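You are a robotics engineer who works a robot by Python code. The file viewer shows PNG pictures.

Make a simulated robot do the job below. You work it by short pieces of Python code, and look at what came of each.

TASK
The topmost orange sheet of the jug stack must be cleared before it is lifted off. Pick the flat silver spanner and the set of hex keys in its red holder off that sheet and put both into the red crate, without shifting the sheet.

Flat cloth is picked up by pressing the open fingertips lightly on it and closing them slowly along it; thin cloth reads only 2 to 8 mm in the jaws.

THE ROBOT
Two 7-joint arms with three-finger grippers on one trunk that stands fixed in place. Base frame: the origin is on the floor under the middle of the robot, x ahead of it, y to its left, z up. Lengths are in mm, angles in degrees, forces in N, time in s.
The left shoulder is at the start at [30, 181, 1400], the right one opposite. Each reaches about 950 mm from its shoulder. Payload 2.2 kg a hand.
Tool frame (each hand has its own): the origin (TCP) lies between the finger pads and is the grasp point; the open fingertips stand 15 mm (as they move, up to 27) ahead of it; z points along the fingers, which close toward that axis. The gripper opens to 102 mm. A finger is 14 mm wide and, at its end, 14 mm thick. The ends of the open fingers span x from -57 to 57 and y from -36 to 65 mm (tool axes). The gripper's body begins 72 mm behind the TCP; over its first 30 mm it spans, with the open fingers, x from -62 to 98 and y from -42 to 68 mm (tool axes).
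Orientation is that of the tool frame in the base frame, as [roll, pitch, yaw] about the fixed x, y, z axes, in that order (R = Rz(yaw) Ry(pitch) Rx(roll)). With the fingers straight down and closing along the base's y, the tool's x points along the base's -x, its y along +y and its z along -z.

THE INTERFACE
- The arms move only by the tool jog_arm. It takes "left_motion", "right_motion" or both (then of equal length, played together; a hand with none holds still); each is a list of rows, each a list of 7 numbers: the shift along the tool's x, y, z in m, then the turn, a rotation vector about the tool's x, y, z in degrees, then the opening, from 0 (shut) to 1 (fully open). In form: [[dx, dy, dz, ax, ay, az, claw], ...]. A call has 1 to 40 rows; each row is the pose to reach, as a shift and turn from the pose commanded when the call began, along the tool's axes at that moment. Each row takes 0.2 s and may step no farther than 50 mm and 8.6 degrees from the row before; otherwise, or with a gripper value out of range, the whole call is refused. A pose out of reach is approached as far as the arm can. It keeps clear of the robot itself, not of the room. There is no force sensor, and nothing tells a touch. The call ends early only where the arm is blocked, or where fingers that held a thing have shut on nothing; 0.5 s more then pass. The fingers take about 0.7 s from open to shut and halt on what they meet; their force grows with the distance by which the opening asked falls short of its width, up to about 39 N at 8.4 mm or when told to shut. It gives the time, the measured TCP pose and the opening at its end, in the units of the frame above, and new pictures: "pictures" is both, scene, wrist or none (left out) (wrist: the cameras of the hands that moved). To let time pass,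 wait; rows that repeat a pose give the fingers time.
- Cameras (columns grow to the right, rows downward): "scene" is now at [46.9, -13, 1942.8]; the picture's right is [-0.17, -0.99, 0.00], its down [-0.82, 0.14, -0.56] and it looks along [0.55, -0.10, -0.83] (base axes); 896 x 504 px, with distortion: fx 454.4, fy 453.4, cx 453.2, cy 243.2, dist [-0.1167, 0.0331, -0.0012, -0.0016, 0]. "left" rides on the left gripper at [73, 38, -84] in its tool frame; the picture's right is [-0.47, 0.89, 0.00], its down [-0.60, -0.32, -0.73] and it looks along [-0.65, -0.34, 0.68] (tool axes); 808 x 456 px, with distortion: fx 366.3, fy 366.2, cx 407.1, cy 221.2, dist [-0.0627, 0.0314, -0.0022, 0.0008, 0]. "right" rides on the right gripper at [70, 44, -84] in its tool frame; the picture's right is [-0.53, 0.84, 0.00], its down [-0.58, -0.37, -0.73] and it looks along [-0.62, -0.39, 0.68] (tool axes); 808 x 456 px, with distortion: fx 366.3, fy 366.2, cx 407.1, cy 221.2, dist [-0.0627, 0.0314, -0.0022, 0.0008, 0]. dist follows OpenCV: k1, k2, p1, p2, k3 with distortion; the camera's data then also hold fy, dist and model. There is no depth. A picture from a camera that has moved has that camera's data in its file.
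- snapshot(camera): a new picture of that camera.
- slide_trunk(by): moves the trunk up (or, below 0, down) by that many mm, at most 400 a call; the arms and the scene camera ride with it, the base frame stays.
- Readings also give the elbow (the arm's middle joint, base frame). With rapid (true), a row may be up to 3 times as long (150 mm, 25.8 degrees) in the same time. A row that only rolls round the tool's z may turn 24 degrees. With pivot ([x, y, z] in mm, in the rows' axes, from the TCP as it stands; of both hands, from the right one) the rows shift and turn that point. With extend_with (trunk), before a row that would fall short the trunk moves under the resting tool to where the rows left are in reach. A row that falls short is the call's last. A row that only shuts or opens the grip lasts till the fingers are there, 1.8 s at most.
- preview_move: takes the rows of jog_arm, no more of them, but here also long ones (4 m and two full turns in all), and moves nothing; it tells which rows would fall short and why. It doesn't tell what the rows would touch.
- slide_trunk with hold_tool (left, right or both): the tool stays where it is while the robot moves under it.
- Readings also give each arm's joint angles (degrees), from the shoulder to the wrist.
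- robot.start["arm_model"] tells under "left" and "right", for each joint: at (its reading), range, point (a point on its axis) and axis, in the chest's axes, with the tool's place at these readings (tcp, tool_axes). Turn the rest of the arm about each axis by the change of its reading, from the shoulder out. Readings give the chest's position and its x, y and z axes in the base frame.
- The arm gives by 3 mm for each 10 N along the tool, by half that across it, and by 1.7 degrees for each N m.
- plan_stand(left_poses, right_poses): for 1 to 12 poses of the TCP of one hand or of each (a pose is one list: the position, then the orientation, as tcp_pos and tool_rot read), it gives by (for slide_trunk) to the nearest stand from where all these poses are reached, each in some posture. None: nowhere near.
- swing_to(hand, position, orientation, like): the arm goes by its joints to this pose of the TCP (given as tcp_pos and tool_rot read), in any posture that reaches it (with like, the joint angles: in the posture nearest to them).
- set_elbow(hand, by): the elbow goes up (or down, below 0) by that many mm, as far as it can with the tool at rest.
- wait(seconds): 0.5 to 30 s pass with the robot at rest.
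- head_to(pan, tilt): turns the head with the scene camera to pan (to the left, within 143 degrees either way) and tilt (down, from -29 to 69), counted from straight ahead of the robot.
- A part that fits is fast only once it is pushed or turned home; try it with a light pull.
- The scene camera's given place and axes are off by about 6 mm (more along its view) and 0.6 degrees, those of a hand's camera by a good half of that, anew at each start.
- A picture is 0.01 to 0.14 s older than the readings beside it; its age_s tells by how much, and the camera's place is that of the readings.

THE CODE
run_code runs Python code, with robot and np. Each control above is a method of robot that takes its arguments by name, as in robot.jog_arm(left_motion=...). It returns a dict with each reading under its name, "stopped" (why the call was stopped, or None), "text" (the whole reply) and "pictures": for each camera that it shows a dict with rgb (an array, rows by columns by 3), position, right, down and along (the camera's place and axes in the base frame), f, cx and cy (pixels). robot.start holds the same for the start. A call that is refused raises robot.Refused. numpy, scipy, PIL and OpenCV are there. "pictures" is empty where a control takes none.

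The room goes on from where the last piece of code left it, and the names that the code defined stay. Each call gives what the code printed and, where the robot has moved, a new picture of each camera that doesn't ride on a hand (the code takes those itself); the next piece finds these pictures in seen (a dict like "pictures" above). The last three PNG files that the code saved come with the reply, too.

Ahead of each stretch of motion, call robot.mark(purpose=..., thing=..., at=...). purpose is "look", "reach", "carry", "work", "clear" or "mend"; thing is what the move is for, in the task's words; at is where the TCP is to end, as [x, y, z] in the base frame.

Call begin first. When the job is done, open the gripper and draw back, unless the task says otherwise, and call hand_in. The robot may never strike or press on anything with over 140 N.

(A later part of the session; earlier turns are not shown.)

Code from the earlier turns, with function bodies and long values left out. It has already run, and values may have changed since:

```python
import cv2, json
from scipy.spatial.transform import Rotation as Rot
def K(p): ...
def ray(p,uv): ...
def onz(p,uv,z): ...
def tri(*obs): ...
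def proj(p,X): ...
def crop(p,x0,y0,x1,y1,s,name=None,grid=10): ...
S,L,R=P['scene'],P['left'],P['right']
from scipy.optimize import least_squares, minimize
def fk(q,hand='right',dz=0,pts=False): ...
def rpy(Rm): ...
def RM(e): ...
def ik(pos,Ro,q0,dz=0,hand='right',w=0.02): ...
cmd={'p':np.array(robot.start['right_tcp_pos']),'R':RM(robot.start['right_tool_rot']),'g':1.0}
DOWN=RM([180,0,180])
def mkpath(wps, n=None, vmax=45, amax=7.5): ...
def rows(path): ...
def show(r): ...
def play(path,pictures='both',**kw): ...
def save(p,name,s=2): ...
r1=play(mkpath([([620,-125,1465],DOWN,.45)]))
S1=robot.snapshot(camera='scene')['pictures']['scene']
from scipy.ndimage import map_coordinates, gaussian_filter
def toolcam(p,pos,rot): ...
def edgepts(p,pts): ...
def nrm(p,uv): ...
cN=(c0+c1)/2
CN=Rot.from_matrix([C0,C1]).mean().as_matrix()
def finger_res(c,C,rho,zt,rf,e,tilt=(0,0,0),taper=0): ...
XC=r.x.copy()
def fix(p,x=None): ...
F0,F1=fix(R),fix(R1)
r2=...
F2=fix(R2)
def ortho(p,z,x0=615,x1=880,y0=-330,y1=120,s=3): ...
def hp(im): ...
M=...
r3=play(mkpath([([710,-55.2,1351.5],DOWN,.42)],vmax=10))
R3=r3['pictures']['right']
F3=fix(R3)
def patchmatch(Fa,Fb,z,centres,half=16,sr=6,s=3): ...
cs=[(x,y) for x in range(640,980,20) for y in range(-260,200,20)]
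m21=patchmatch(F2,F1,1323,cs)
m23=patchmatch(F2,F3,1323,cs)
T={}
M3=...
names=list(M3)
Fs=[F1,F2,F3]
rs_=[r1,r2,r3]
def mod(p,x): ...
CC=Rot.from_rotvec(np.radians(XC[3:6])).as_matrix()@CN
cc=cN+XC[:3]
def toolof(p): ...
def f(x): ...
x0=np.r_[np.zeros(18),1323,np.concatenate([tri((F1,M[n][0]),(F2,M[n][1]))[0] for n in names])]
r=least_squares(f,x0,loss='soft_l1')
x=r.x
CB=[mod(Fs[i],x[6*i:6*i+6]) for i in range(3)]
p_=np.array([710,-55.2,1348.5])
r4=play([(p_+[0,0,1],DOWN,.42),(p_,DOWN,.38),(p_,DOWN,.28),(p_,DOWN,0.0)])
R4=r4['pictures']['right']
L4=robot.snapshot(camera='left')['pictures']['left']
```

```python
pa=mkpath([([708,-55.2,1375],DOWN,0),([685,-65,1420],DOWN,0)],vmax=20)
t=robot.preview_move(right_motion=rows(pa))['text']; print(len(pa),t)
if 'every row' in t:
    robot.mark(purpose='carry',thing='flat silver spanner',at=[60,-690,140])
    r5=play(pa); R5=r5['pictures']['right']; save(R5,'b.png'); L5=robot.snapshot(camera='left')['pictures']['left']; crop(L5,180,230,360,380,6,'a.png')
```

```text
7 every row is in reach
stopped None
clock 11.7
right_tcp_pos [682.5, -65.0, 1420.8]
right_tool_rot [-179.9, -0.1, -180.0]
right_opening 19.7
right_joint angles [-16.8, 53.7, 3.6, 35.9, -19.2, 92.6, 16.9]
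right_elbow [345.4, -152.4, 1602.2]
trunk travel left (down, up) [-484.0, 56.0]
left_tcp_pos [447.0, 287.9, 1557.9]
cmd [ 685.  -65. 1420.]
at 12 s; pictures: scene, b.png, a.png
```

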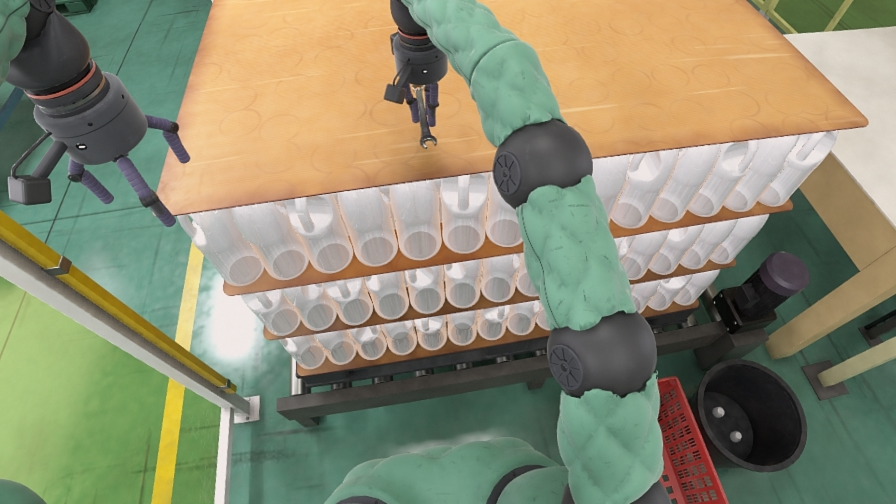

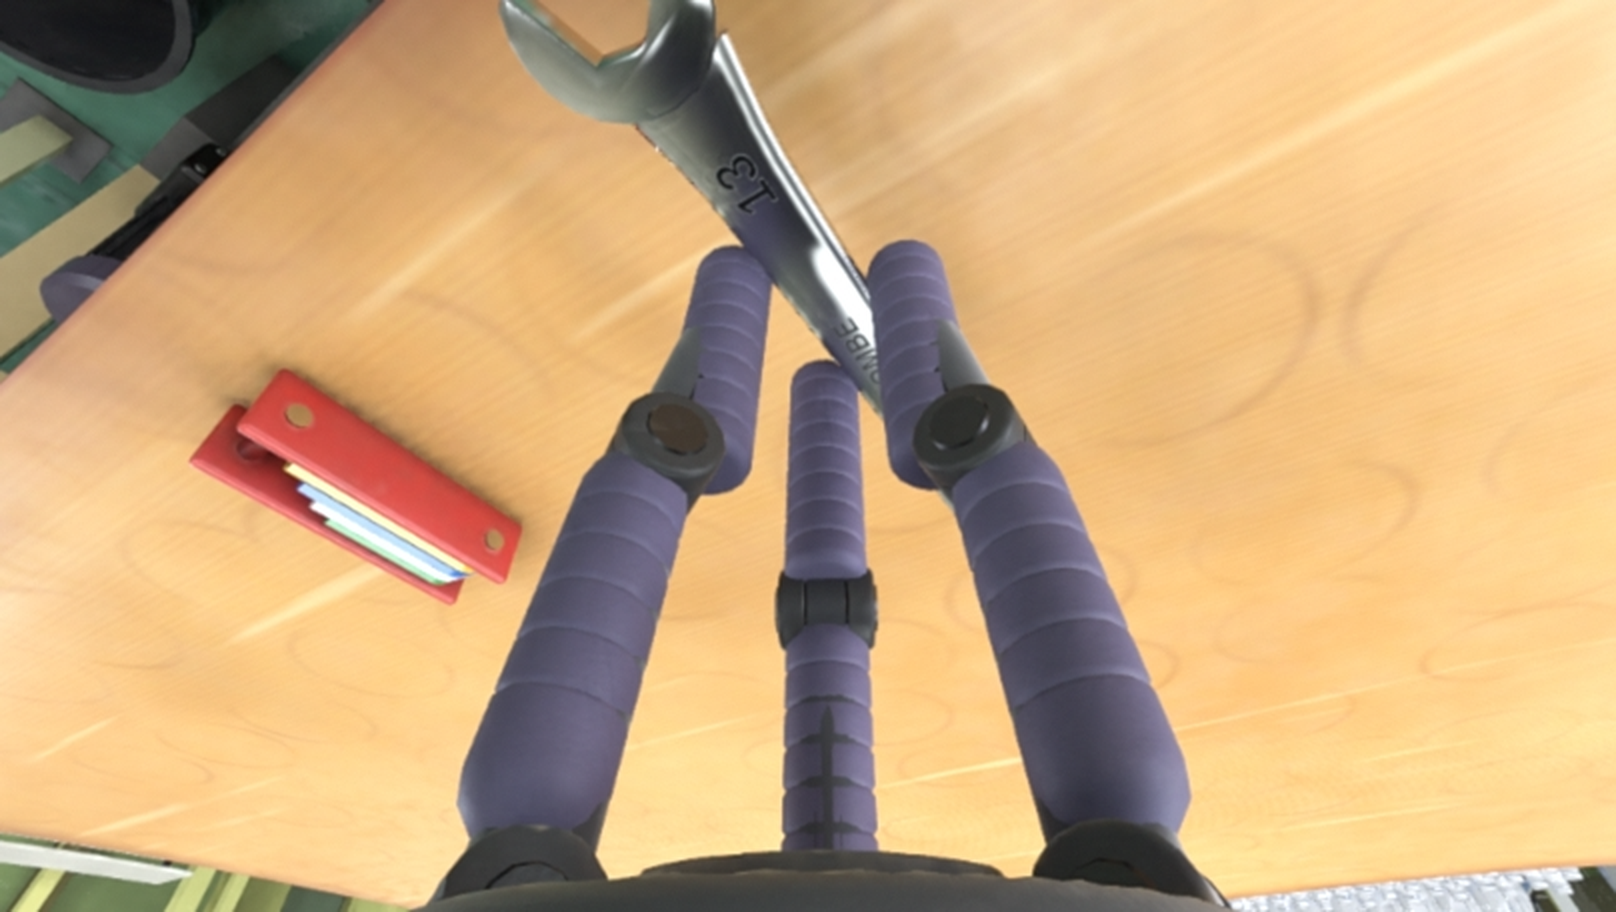

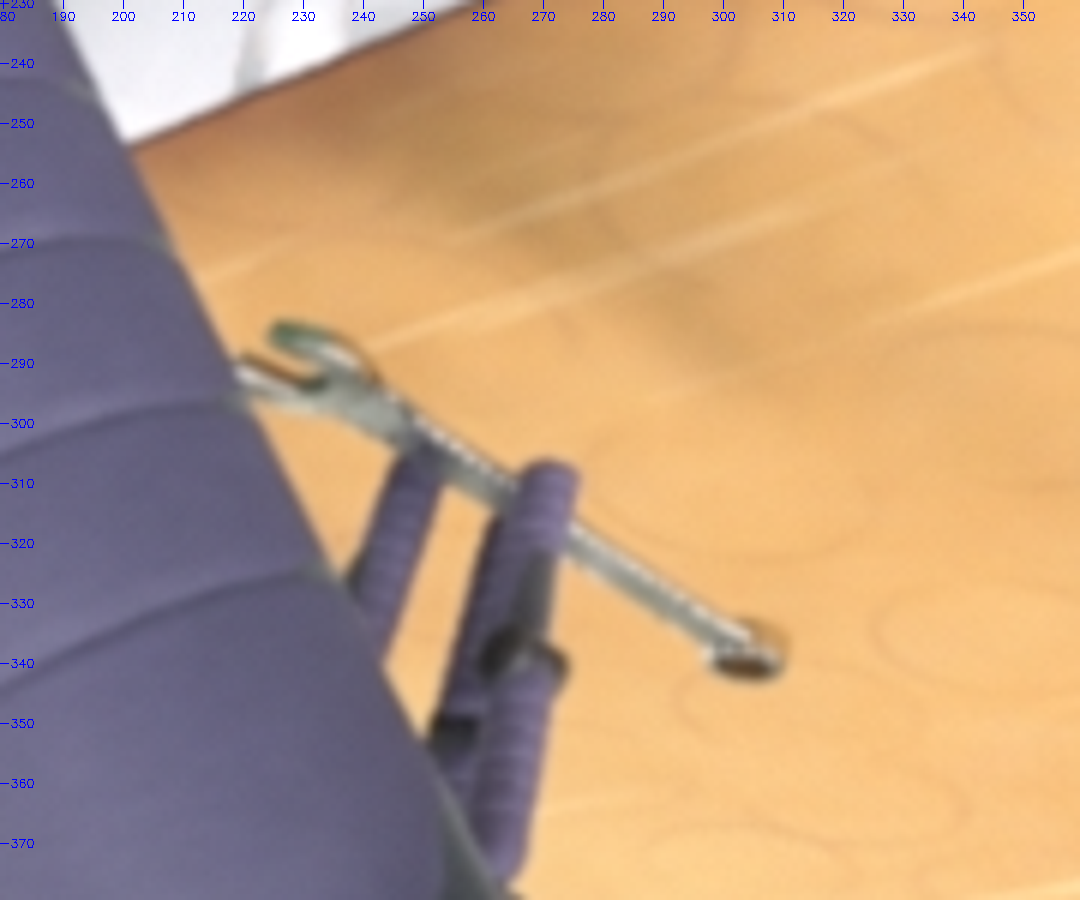

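```python
robot.mark(purpose='look',thing='red crate',at=[685,-65,1420])
h=robot.head_to(pan=-55,tilt=60); S6=h['pictures']['scene']; save(S6,'a.png'); print(S6['position'])
def TILT(a,yaw=0): return Rot.from_euler('x',-a,degrees=True).as_matrix()@Rot.from_euler('z',yaw,degrees=True).as_matrix()@DOWN
print(TILT(20)[:,2])
W=[([480,-260,1420],DOWN,0),([330,-500,1300],DOWN,0),([150,-660,1060],TILT(6),0),([90,-690,850],TILT(12),0)]
pa=mkpath(W); print(len(pa),robot.preview_move(right_motion=rows(pa))['text'])
for y,z,a in [(-690,160,20),(-690,145,20),(-680,130,20),(-680,120,20),(-670,115,20)]:
    print(y,z,a,robot.preview_move(right_motion=rows(pa+[(np.array([90,y,z+484]),TILT(a),0)]))['text'])
q=np.array(r5['right_joint angles'])
for p_,R_,g in pa[::3]+[(np.array([90,-680,130+484]),TILT(20),0)]:
    q,e=ik(p_,R_,q); print(p_,q,round(e,1),fk(q,pts=True)[2][3])
```

```text
[  16.6  -55.2 1937.7]
[ 0.  -0.3 -0.9]
29 every row is in reach
-690 160 20 every row is in reach
-690 145 20 every row is in reach
-680 130 20 every row is in reach
-680 120 20 every row is in reach
-670 115 20 every row is in reach
[ 678.8  -69.8 1420. ] [-16.4  53.6   3.8  36.2 -19.2  92.1  16.6] 0.0 [ 345.5 -156.2 1599.8]
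[ 596.5 -138.3 1420. ] [-12.6  27.2  14.3  65.  -20.   78.7  17.4] 0.0 [ 262.5 -229.5 1681.2]
[ 504.  -231.3 1420. ] [ -4.7   7.3  18.3  85.1 -21.   72.2  11.7] 0.0 [ 168.4 -286.9 1720.6]
[ 430.5 -334.4 1403.4] [  9.   -4.6  19.1  96.2 -21.5  67.4  -1. ] 0.0 [  98.  -314.6 1731.9]
[ 369.  -444.1 1342.8] [ 28.9  -7.3  20.7 100.8 -20.8  57.5 -18.9] 0.0 [  79.5 -330.5 1726.8]
[ 302.4 -530.4 1272.1] [ 47.   -4.5  22.9 101.3 -18.9  46.9 -35.6] 0.0 [  84.5 -357.5 1710. ]
[ 225.2 -603.5 1183.1] [ 63.    2.8  25.9  98.7 -18.2  33.7 -49.5] 0.0 [  90.1 -406.7 1671.3]
[ 158.6 -654.7 1078.8] [ 74.2  15.   28.9  92.  -19.6  20.5 -57.3] 0.0 [  85.8 -466.8 1603. ]
[ 115.1 -680.4  961.7] [ 80.5  29.2  34.4  79.1 -27.6   9.9 -54.5] 0.0 [  75.5 -510.1 1505.4]
[  91.3 -689.9  857.7] [ 83.5  40.5  45.9  57.3 -36.5   5.7 -48.2] 0.0 [  64.8 -511.6 1402.2]
[  90 -680  614] [  84.2  110.7   -8.6   40.    61.5   -4.2 -147. ] 0.5 [  65.3 -460.2 1145.8]
at 13 s; pictures: scene, a.png
```

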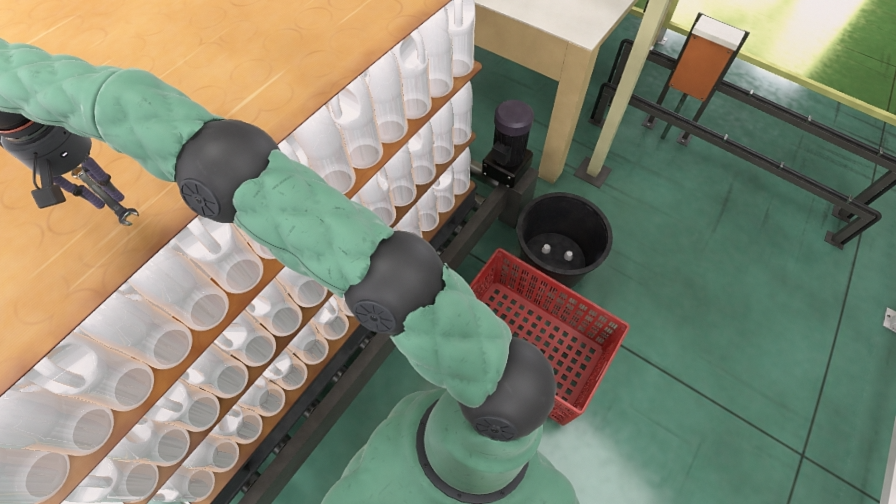

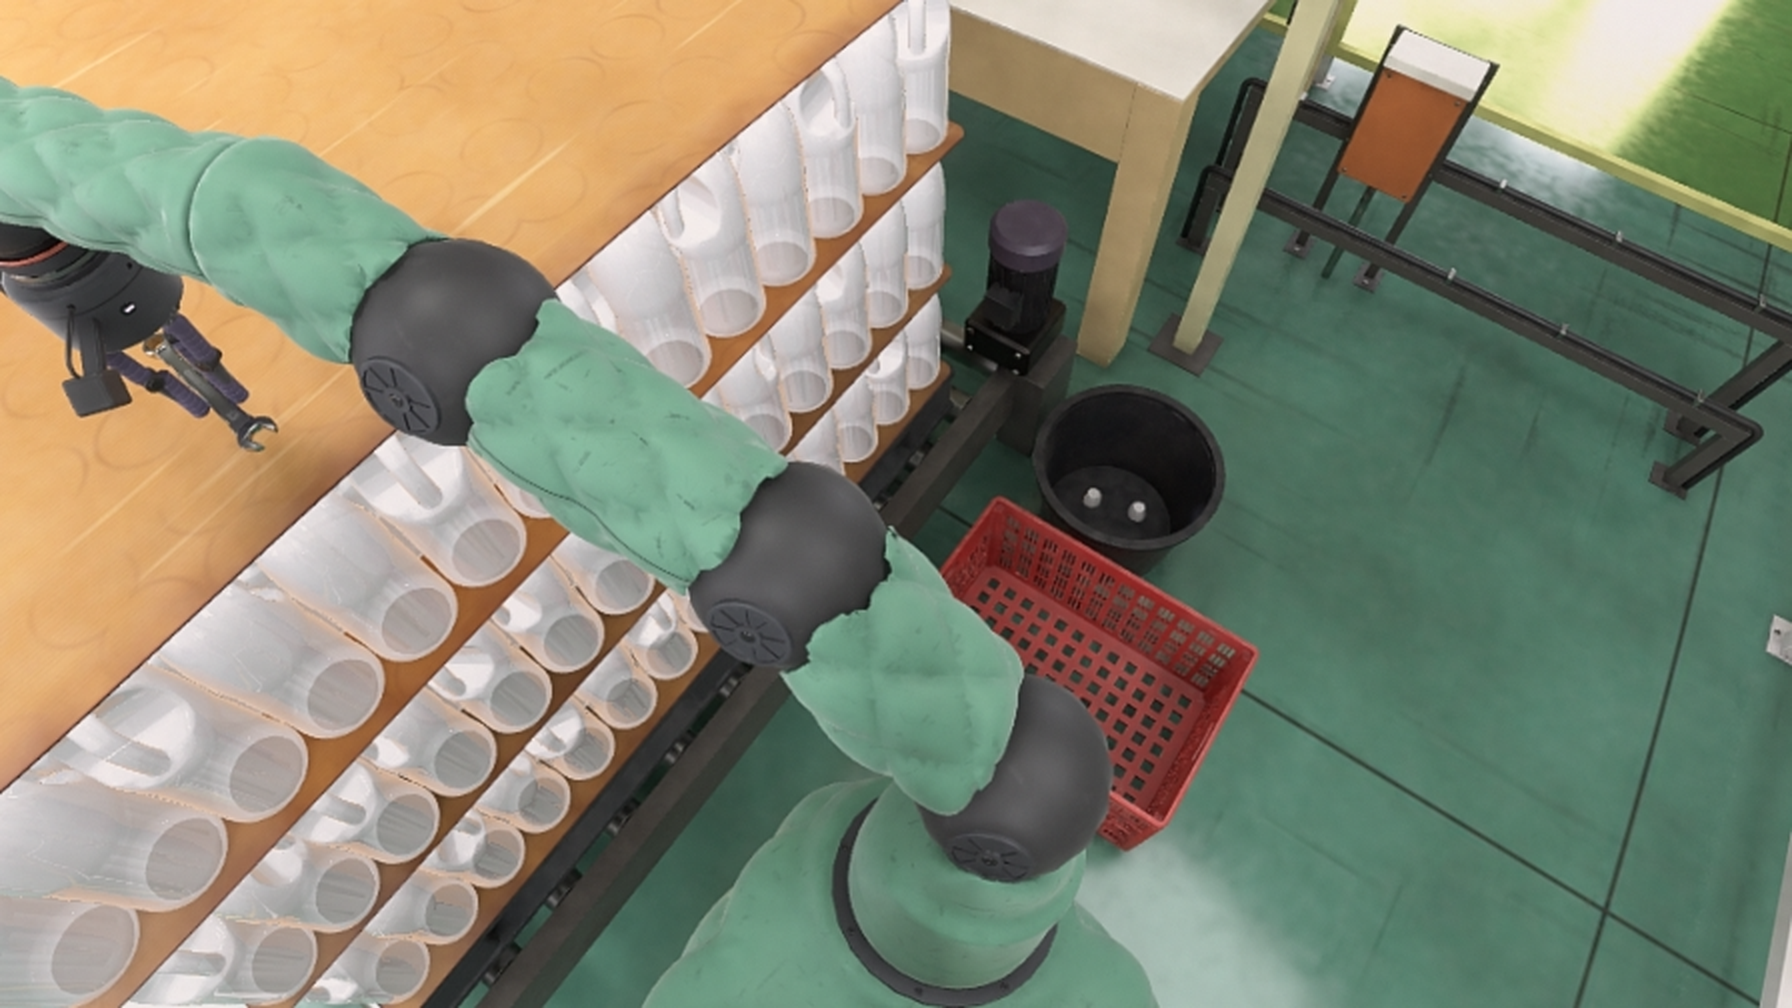

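```python
print([onz(S6,u,300) for u in [(499.5,248.5),(630,325),(563,425)]])
def ORI(p,a):
    ax=np.array([0,.3427,-.9394]); n=np.cross(ax,np.array(p,float)-[32,-181,1399+cmd.get('dz',0)]); n/=np.linalg.norm(n)
    z=np.array([0,-np.sin(np.radians(a)),-np.cos(np.radians(a))]); z[0]=-(n[1:]@z[1:])/n[0]; z/=np.linalg.norm(z)
    x=np.array([-1.,0,0]); x-=z*(x@z); x/=np.linalg.norm(x); return np.stack([x,np.cross(z,x),z],1)
W=[([480,-260,1420],DOWN,0),([340,-500,1300],DOWN,0),([180,-660,1070],ORI([180,-660,1070],4),0),([120,-700,890],ORI([120,-700,890],8),0)]
pa=mkpath(W); print(len(pa),robot.preview_move(right_motion=rows(pa))['text'])
q=np.array(r5['right_joint angles'])
tail=[(np.array([120,y,z+484]),ORI([120,y,z+484],a),0) for y,z,a in [(-700,350,10),(-695,300,12),(-690,250,14),(-685,200,16),(-680,160,17),(-675,130,18),(-672,120,18)]]
for p_,R_,g in pa[::3]+tail:
    q,e=ik(p_,R_,q); print(p_,R_[:,2].round(2).tolist(),q,round(e,1),fk(q,pts=True)[2][5])
print(robot.preview_move(right_motion=rows(pa+tail))['text'])
```

```text
[array([ 381.7, -917.9,  300. ]), array([-213.6, -922.5,  300. ]), array([-175.5, -452.4,  300. ])]
28 every row is in reach
[ 678.8  -69.7 1420. ] [0.0, 0.0, -1.0] [-16.4  53.6   3.9  36.2 -19.2  92.1  16.6] 0.0 [ 678.8  -69.7 1648.5]
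[ 595.8 -137.7 1420. ] [0.0, 0.0, -1.0] [-12.7  27.1  14.3  65.2 -20.   78.7  17.5] 0.0 [ 595.8 -137.7 1648.5]
[ 504.  -230.4 1420. ] [0.0, 0.0, -1.0] [ -4.8   7.3  18.3  85.1 -21.   72.2  11.8] 0.0 [ 504.  -230.5 1648.5]
[ 433.2 -333.8 1403.4] [0.0, 0.0, -1.0] [  8.9  -4.1  19.1  95.8 -21.5  67.5  -0.9] 0.0 [ 433.2 -333.8 1631.9]
[ 375.5 -444.6 1342. ] [0.0, 0.0, -1.0] [ 28.6  -6.3  20.7  99.8 -20.9  57.7 -18.6] 0.0 [ 375.5 -444.7 1570.5]
[ 313.1 -532.5 1270.1] [0.01, -0.0, -1.0] [ 46.3  -3.2  22.8  99.9 -18.7  46.8 -35.2] 0.0 [ 311.3 -531.8 1498.6]
[ 242.8 -605.8 1179. ] [0.07, -0.03, -1.0] [ 63.    4.   25.9  97.6 -12.   31.9 -54.8] 0.0 [ 227.9 -598.9 1406.9]
[ 181.7 -658.7 1073.6] [0.11, -0.07, -0.99] [ 74.7  16.6  28.9  89.6  -0.7  20.2 -75.5] 0.0 [ 157.4 -643.2 1300.3]
[ 137.5 -690.6  955.4] [0.09, -0.11, -0.99] [ 80.6  33.5  30.2  77.1   3.4  12.3 -84.8] 0.0 [ 117.7 -664.9 1181.6]
[ 120. -700.  890.] [0.06, -0.14, -0.99] [ 82.2  43.7  29.6  69.4  -0.8   9.1 -82.4] 0.0 [ 105.7 -668.3 1115.8]
[ 120 -700  834] [0.06, -0.17, -0.98] [ 82.4  52.6  29.   62.8  -1.3   5.3 -82.1] 0.0 [ 105.3 -660.4 1058.6]
[ 120 -695  784] [0.07, -0.21, -0.98] [ 82.5  60.6  28.9  56.2  -3.4   2.1 -80.3] 0.0 [ 104.6 -647.6 1007. ]
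[ 120 -690  734] [0.07, -0.24, -0.97] [ 82.7  68.5  31.5  44.7  -6.7   1.1 -77.3] 0.0 [ 104.1 -634.9  955.2]
[ 120 -685  684] [0.07, -0.27, -0.96] [ 82.8  79.7  29.1  34.1  -7.9   1.  -76.3] 0.0 [ 103.6 -622.2  903.1]
[ 120 -680  644] [0.07, -0.29, -0.95] [ 82.9  92.1  20.   28.5  -4.    2.  -80.4] 0.0 [ 103.4 -613.4  861.9]
[ 120 -675  614] [0.07, -0.31, -0.95] [ 82.9 104.2  11.3  21.8  -1.8   4.5 -82.7] 0.0 [ 103.1 -604.6  830.7]
[ 120 -672  604] [0.07, -0.31, -0.95] [ 82.9 109.7   6.7  19.   -1.2   6.4 -83.3] 0.0 [ 103.2 -601.6  820.7]
every row is in reach
at 13 s; pictures: scene
```

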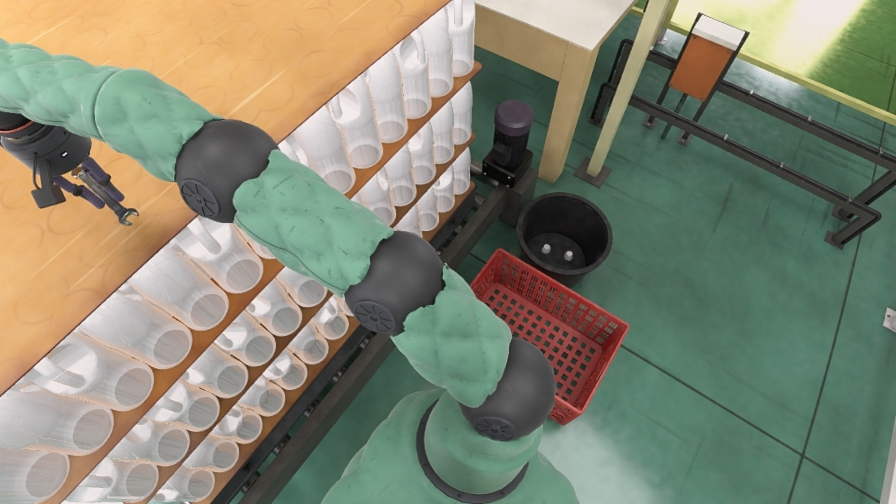

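```python
W=[([480,-260,1420],DOWN,0),([340,-500,1300],DOWN,0),([180,-660,1070],ORI([150,-660,1070],2),0),([120,-700,890],ORI([120,-700,890],5),0)]
pa=mkpath(W); t=robot.preview_move(right_motion=rows(pa))['text']; print(len(pa),t)
assert 'every row' in t
robot.mark(purpose='carry',thing='flat silver spanner',at=[120,-675,125])
r7=play(pa); save(r7['pictures']['right'],'a.png',1); S7=r7['pictures']['scene']; R7=r7['pictures']['right']
assert r7['stopped'] is None and r7['right_opening']>15
r8=robot.slide_trunk(by=-400); show(r8)
assert r8['stopped'] is None
r9=robot.slide_trunk(by=r8['trunk travel left (down, up)'][0]); show(r9)
R9=robot.snapshot(camera='right')['pictures']['right']; save(R9,'b.png'); S9=robot.snapshot(camera='scene')['pictures']['scene']; save(S9,'c.png')
```

```text
28 every row is in reach
stopped None
clock 20.2
right_tcp_pos [120.2, -699.8, 892.8]
right_tool_rot [-175.1, 3.3, -179.6]
right_opening 19.7
right_joint angles [82.4, 43.1, 30.8, 66.6, 0.6, 14.3, -83.7]
right_elbow [69.3, -528.2, 1434.2]
trunk travel left (down, up) [-484.0, 56.0]
left_tcp_pos [446.1, 284.5, 1557.5]
cmd [ 120. -700.  890.]
stopped None
clock 25.6
right_tcp_pos [119.7, -698.3, 493.4]
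right_tool_rot [-175.2, 3.3, -179.6]
right_opening 19.7
right_joint angles [82.4, 43.1, 30.4, 67.1, 0.6, 14.3, -83.7]
right_elbow [70.9, -530.8, 1036.4]
trunk travel left (down, up) [-84.0, 456.0]
left_tcp_pos [445.4, 284.8, 1159.7]
stopped None
clock 27.3
right_tcp_pos [119.7, -698.9, 408.9]
right_tool_rot [-175.2, 3.3, -179.6]
right_opening 19.7
right_joint angles [82.4, 42.9, 30.8, 66.6, 0.6, 14.5, -83.7]
right_elbow [71.2, -528.8, 949.6]
trunk travel left (down, up) [0.0, 540.0]
left_tcp_pos [446.4, 285.6, 1074.8]
at 27 s; pictures: scene, a.png, b.png, c.png
```

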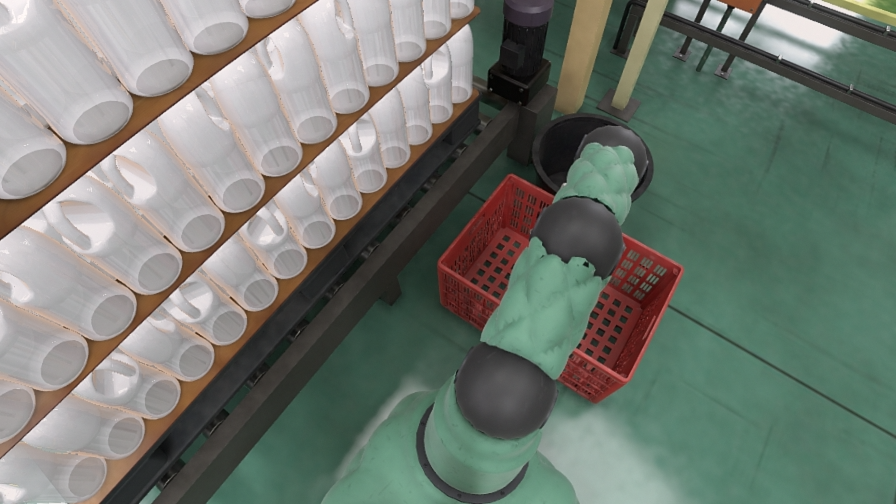

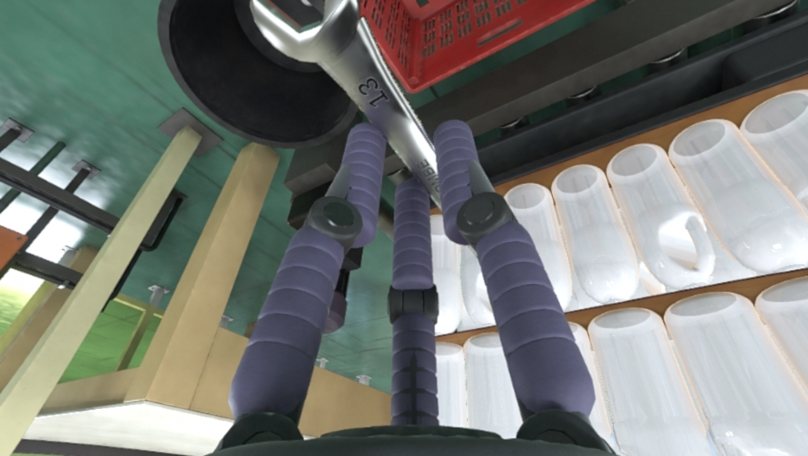

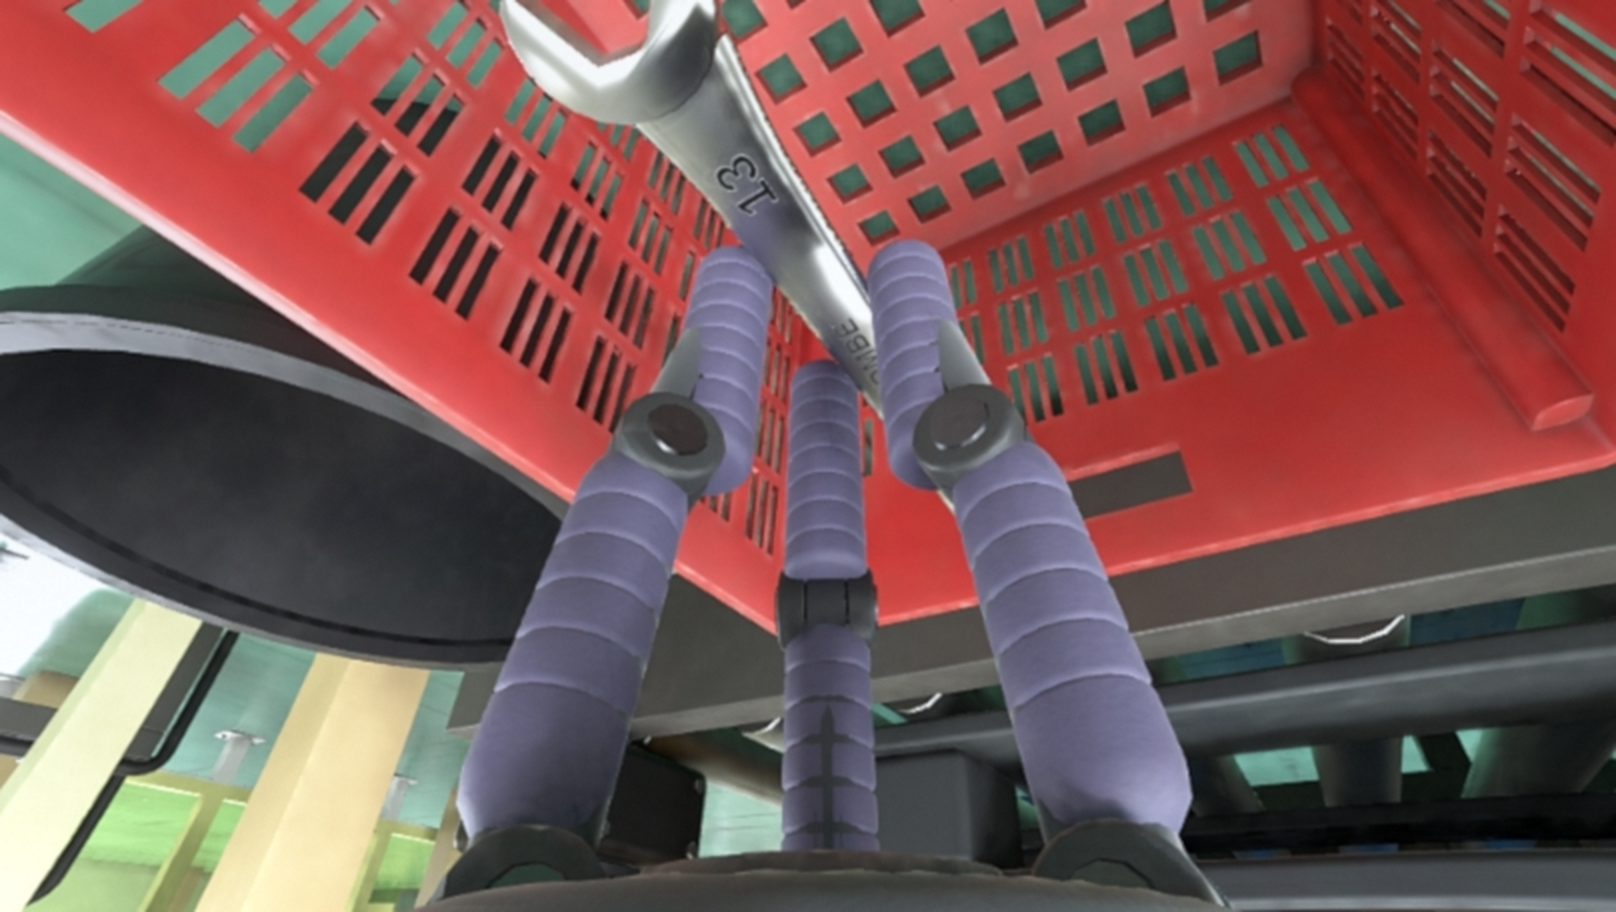

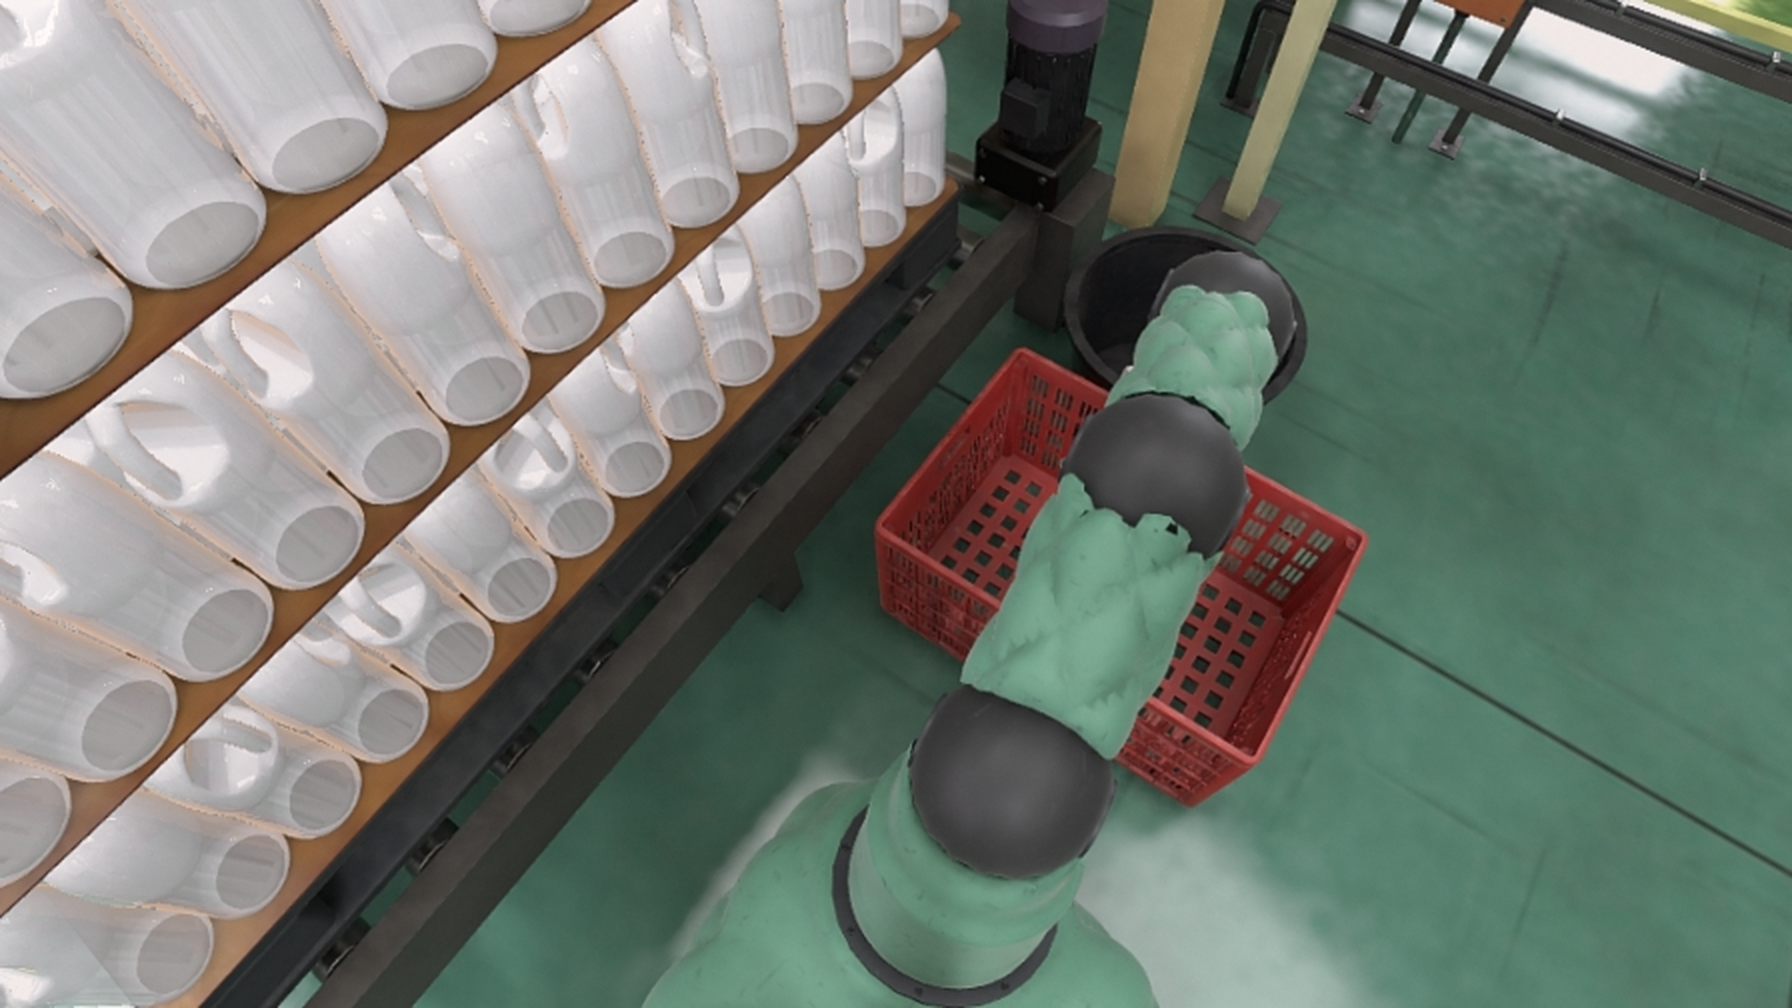

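```python
cmd['p']=cmd['p']+[0,0,-484]; cmd['dz']=-484
F9=fix(R9);F7=fix(R7)
print('near front corner',tri((S9,(438.5,262)),(F9,(809,228))))
print('far front',tri((S9,(510,174.5)),(F7,(411,92))),tri((S9,(510,174.5)),(S6,(499.5,248.5))),tri((F9,(394,320)),(F7,(411,92))))
for z in (290,300,310,320): print(z,[onz(S9,u,z) for u in [(438.5,262),(499,305),(630,383),(683,267)]],[onz(F9,u,z) for u in [(809,228),(560,287),(0,67),(280,249)]])
print('bottom',[onz(S9,u,0) for u in [(441,303),(595,403)]])
rim=np.array([-535,305])
for y,z,a in [(-680,130,18),(-675,120,18),(-672,115,18),(-668,110,17),(-660,110,15),(-660,105,16)]:
    p_=np.array([120,y,z]);W=[([120,-690,250],ORI([120,-690,250],11),0),(p_,ORI(p_,a),0)];pa=mkpath(W,vmax=35)
    w=p_-228*W[-1][1][:,2]; ax=W[-1][1][1:,2]; d=rim-p_[1:]
    print(y,z,a,'wrist',w,'rim to axis',round(abs(d[0]*ax[1]-d[1]*ax[0])),robot.preview_move(right_motion=rows(pa))['text'])
crop(S1,410,0,600,140,6,'a.png');crop(S,660,0,896,240,4,'b.png',20);
```

```text
near front corner (array([ 383.3, -516.3,  313.5]), [3.9, 3.9])
far front (array([ 374.1, -881.5,  344.1]), [0.2, 0.2]) (array([ 385.1, -915.9,  300.4]), [3.9, 3.9]) (array([ 393.9, -895.5,  306.1]), [0.1, 0.1])
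290 [array([ 393.7, -529.4,  290. ]), array([ 179.3, -516.8,  290. ]), array([-216.8, -526.3,  290. ]), array([-208.1, -928.6,  290. ])] [array([ 423.8, -496.5,  290. ]), array([ 432.3, -703.3,  290. ]), array([   5.4, -923.8,  290. ]), array([ 228.5, -923. ,  290. ])]
300 [array([ 390.4, -525.3,  300. ]), array([ 177.9, -512.8,  300. ]), array([-214.9, -522.2,  300. ]), array([-206.2, -921.1,  300. ])] [array([ 404.3, -504.3,  300. ]), array([ 412.3, -700.5,  300. ]), array([   7.4, -909.6,  300. ]), array([ 219. , -908.8,  300. ])]
310 [array([ 387.1, -521.3,  310. ]), array([ 176.4, -508.9,  310. ]), array([-212.9, -518.2,  310. ]), array([-204.3, -913.7,  310. ])] [array([ 384.7, -512.2,  310. ]), array([ 392.2, -697.6,  310. ]), array([   9.4, -895.4,  310. ]), array([ 209.5, -894.6,  310. ])]
320 [array([ 383.8, -517.2,  320. ]), array([ 175., -505.,  320.]), array([-210.9, -514.2,  320. ]), array([-202.4, -906.2,  320. ])] [array([ 365.1, -520. ,  320. ]), array([ 372.2, -694.8,  320. ]), array([  11.4, -881.2,  320. ]), array([ 200. , -880.5,  320. ])]
bottom [array([ 388.3, -522.8,    0. ]), array([-207.3, -522.7,    0. ])]
-680 130 18 wrist [ 103.3 -609.7  346.3] rim to axis 84 every row is in reach
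-675 120 18 wrist [ 103.3 -604.7  336.3] rim to axis 76 every row is in reach
-672 115 18 wrist [ 103.2 -601.7  331.3] rim to axis 71 every row is in reach
-668 110 17 wrist [ 103.6 -601.5  327.5] rim to axis 70 every row is in reach
-660 110 15 wrist [ 104.2 -601.1  329.7] rim to axis 70 every row is in reach
-660 105 16 wrist [ 103.8 -597.3  323.6] rim to axis 65 every row is in reach
at 27 s; pictures: scene, a.png, b.png
```

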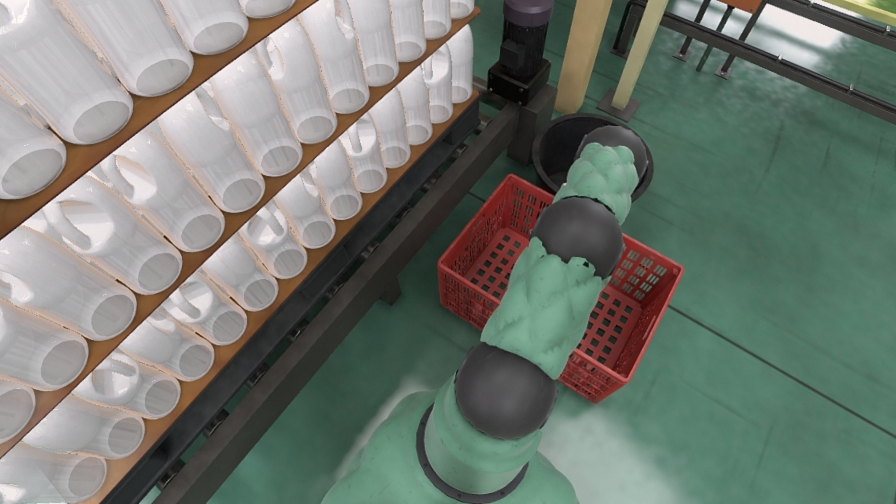

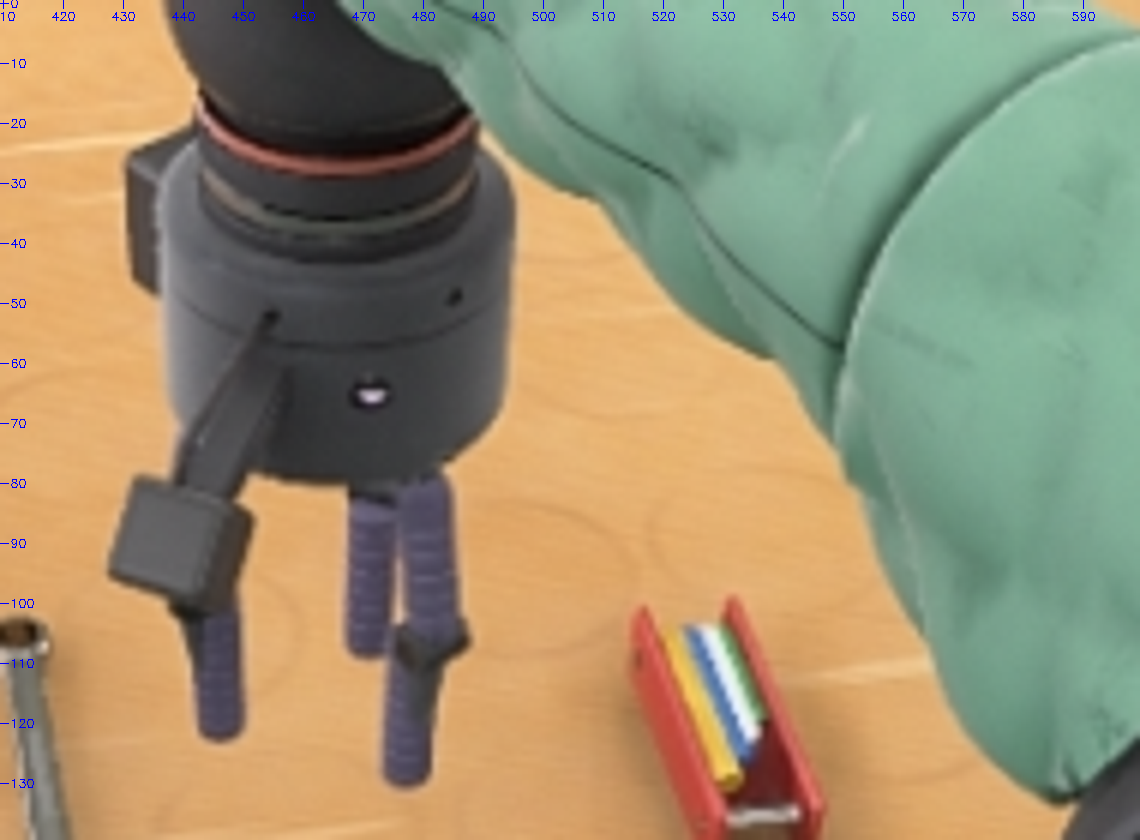

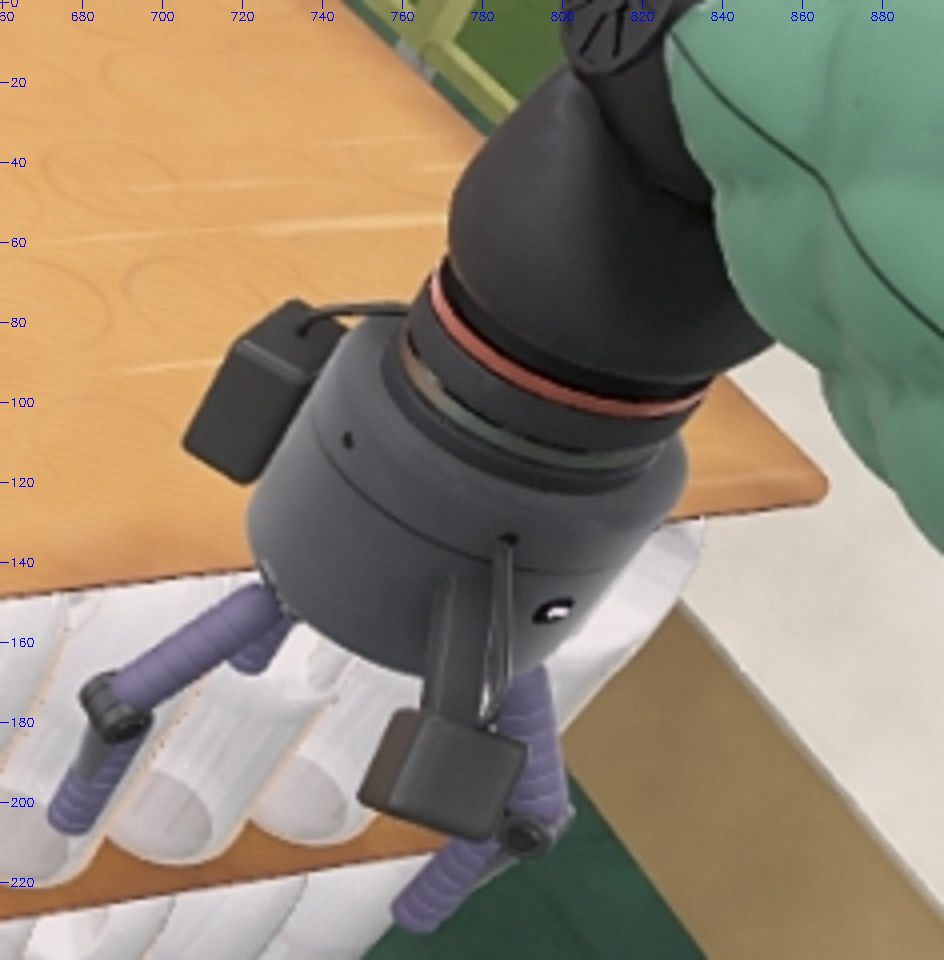

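```python
p_=np.array([115,-664,108]);W=[([120,-690,250],ORI([120,-690,250],10),0),(p_,ORI(p_,16),0)];pa=mkpath(W,vmax=35)
t=robot.preview_move(right_motion=rows(pa))['text']; print(len(pa),t); assert 'every row' in t
robot.mark(purpose='carry',thing='flat silver spanner',at=p_.tolist())
r10=play(pa); R10=r10['pictures']['right']; save(R10,'a.png')
```

```text
11 every row is in reach
stopped stopped in row 11 (right hand): the held thing left the tool; the commanded pose is now the measured one
clock 30.1
right_tcp_pos [116.0, -661.0, 109.9]
right_tool_rot [-164.5, 3.7, -178.8]
right_opening 0.0
right_joint angles [83.2, 112.9, 3.9, 17.5, -0.2, 9.9, -84.4]
right_elbow [70.2, -419.2, 622.2]
trunk travel left (down, up) [1.0, 541.0]
left_tcp_pos [445.6, 285.8, 1072.9]
cmd [ 115. -664.  108.]
at 30 s; pictures: scene, a.png
```

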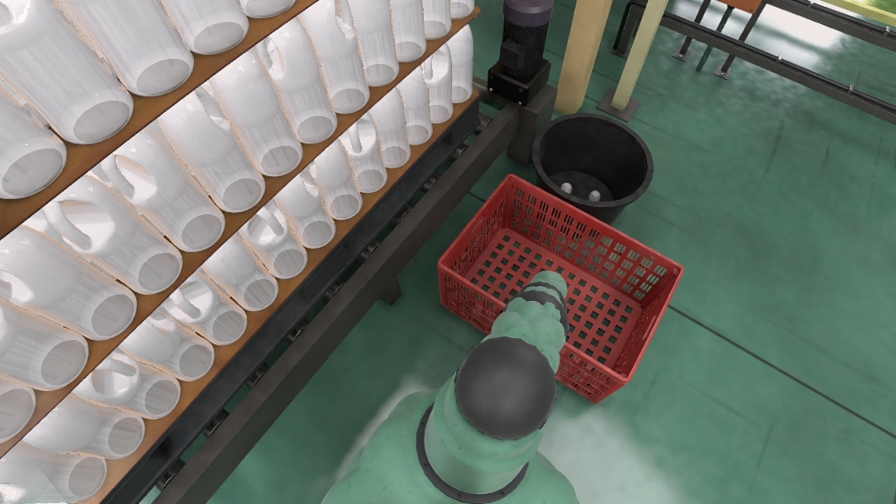

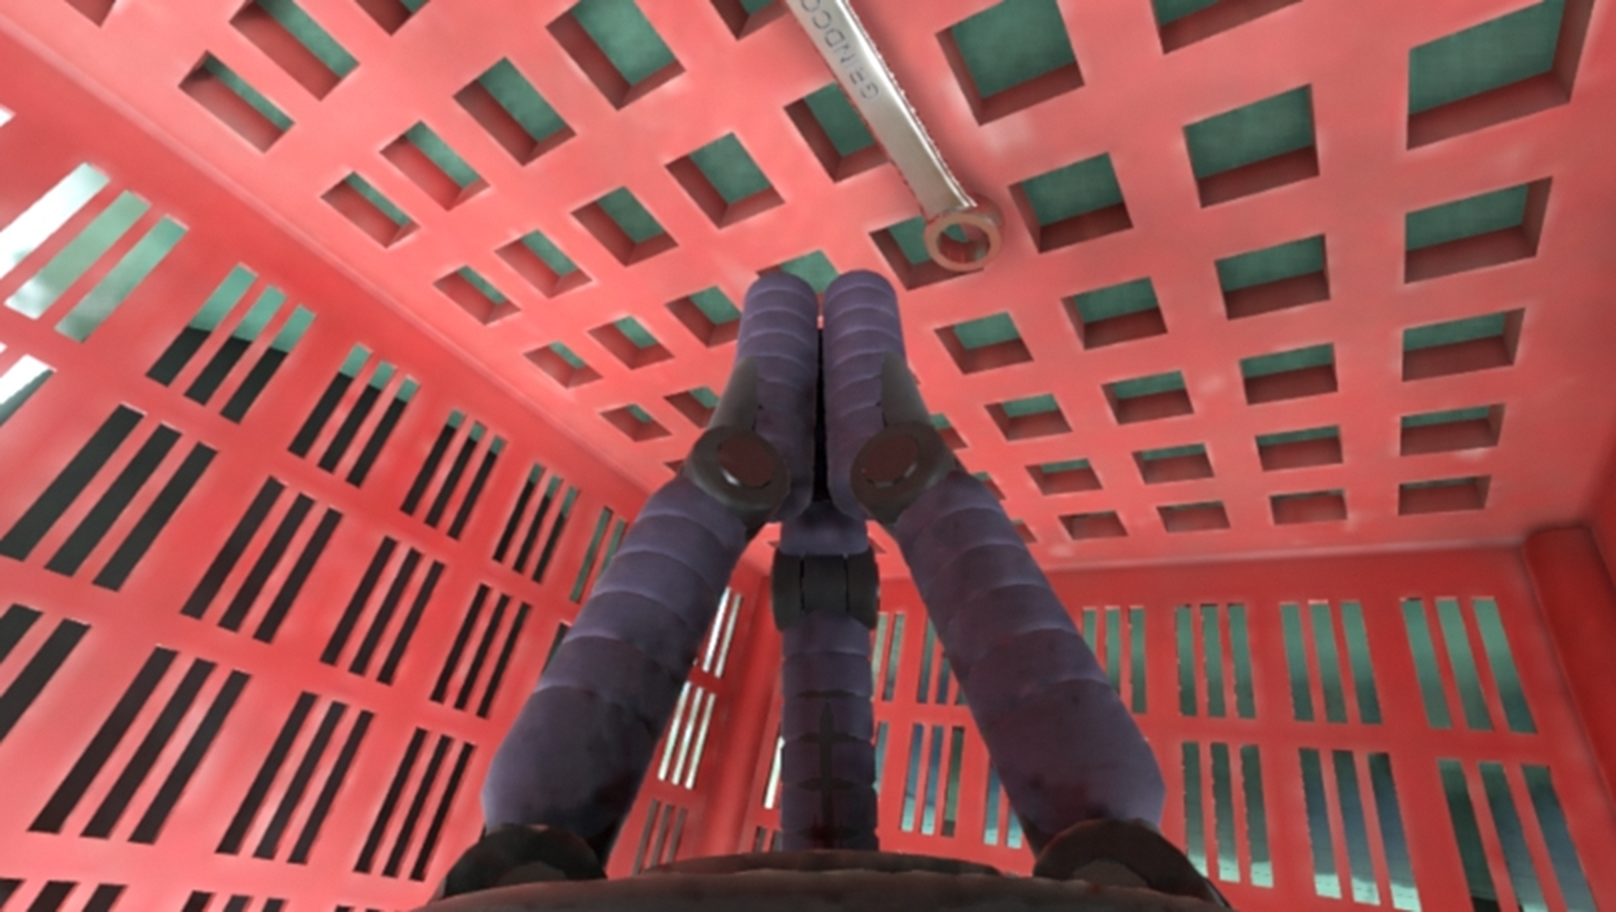

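```python
cmd['p']=np.array(r10['right_tcp_pos']);cmd['R']=RM(r10['right_tool_rot']);cmd['g']=0
print('ring',onz(fix(R10),(481,120),20))
pa=mkpath([([120,-690,250],ORI([120,-690,250],10),.4),([120,-700,420],ORI([120,-700,420],5),.75)],vmax=35)
t=robot.preview_move(right_motion=rows(pa))['text']; print(len(pa),t); assert 'every row' in t
robot.mark(purpose='clear',thing='flat silver spanner',at=[120,-700,420])
r11=play(pa); R11=r11['pictures']['right']; save(R11,'a.png',1)
assert r11['stopped'] is None
robot.mark(purpose='reach',thing='set of hex keys in its red holder',at=[705,-280,1358])
r12=robot.slide_trunk(by=400); show(r12); assert r12['stopped'] is None
r13=robot.slide_trunk(by=85); show(r13); print(r11['chest position'],r13['chest position'])
```

```text
ring [ 160.8 -664.2   20. ]
12 every row is in reach
stopped None
clock 33.6
right_tcp_pos [119.6, -699.7, 420.8]
right_tool_rot [-174.7, 3.4, -179.5]
right_opening 73.5
right_joint angles [82.3, 40.5, 31.6, 68.2, 0.6, 14.1, -83.7]
right_elbow [73.3, -527.4, 962.1]
trunk travel left (down, up) [1.0, 541.0]
left_tcp_pos [445.5, 285.8, 1072.9]
cmd [ 120. -700.  420.]
stopped None
clock 39.1
right_tcp_pos [119.0, -699.1, 820.2]
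right_tool_rot [-174.8, 3.3, -179.7]
right_opening 73.5
right_joint angles [82.4, 40.1, 33.1, 66.9, 0.7, 14.4, -83.8]
right_elbow [69.1, -526.3, 1362.2]
trunk travel left (down, up) [-399.0, 141.0]
left_tcp_pos [445.9, 285.3, 1473.9]
stopped None
clock 40.9
right_tcp_pos [119.9, -700.4, 905.8]
right_tool_rot [-174.8, 3.3, -179.7]
right_opening 73.5
right_joint angles [82.3, 39.8, 33.5, 66.7, 0.6, 14.4, -83.7]
right_elbow [72.4, -526.7, 1445.0]
trunk travel left (down, up) [-484.0, 56.0]
left_tcp_pos [446.4, 285.4, 1557.6]
[2.0, -0.5, 914.3] [2.3, -2.1, 1399.9]
at 41 s; pictures: scene, a.png
```

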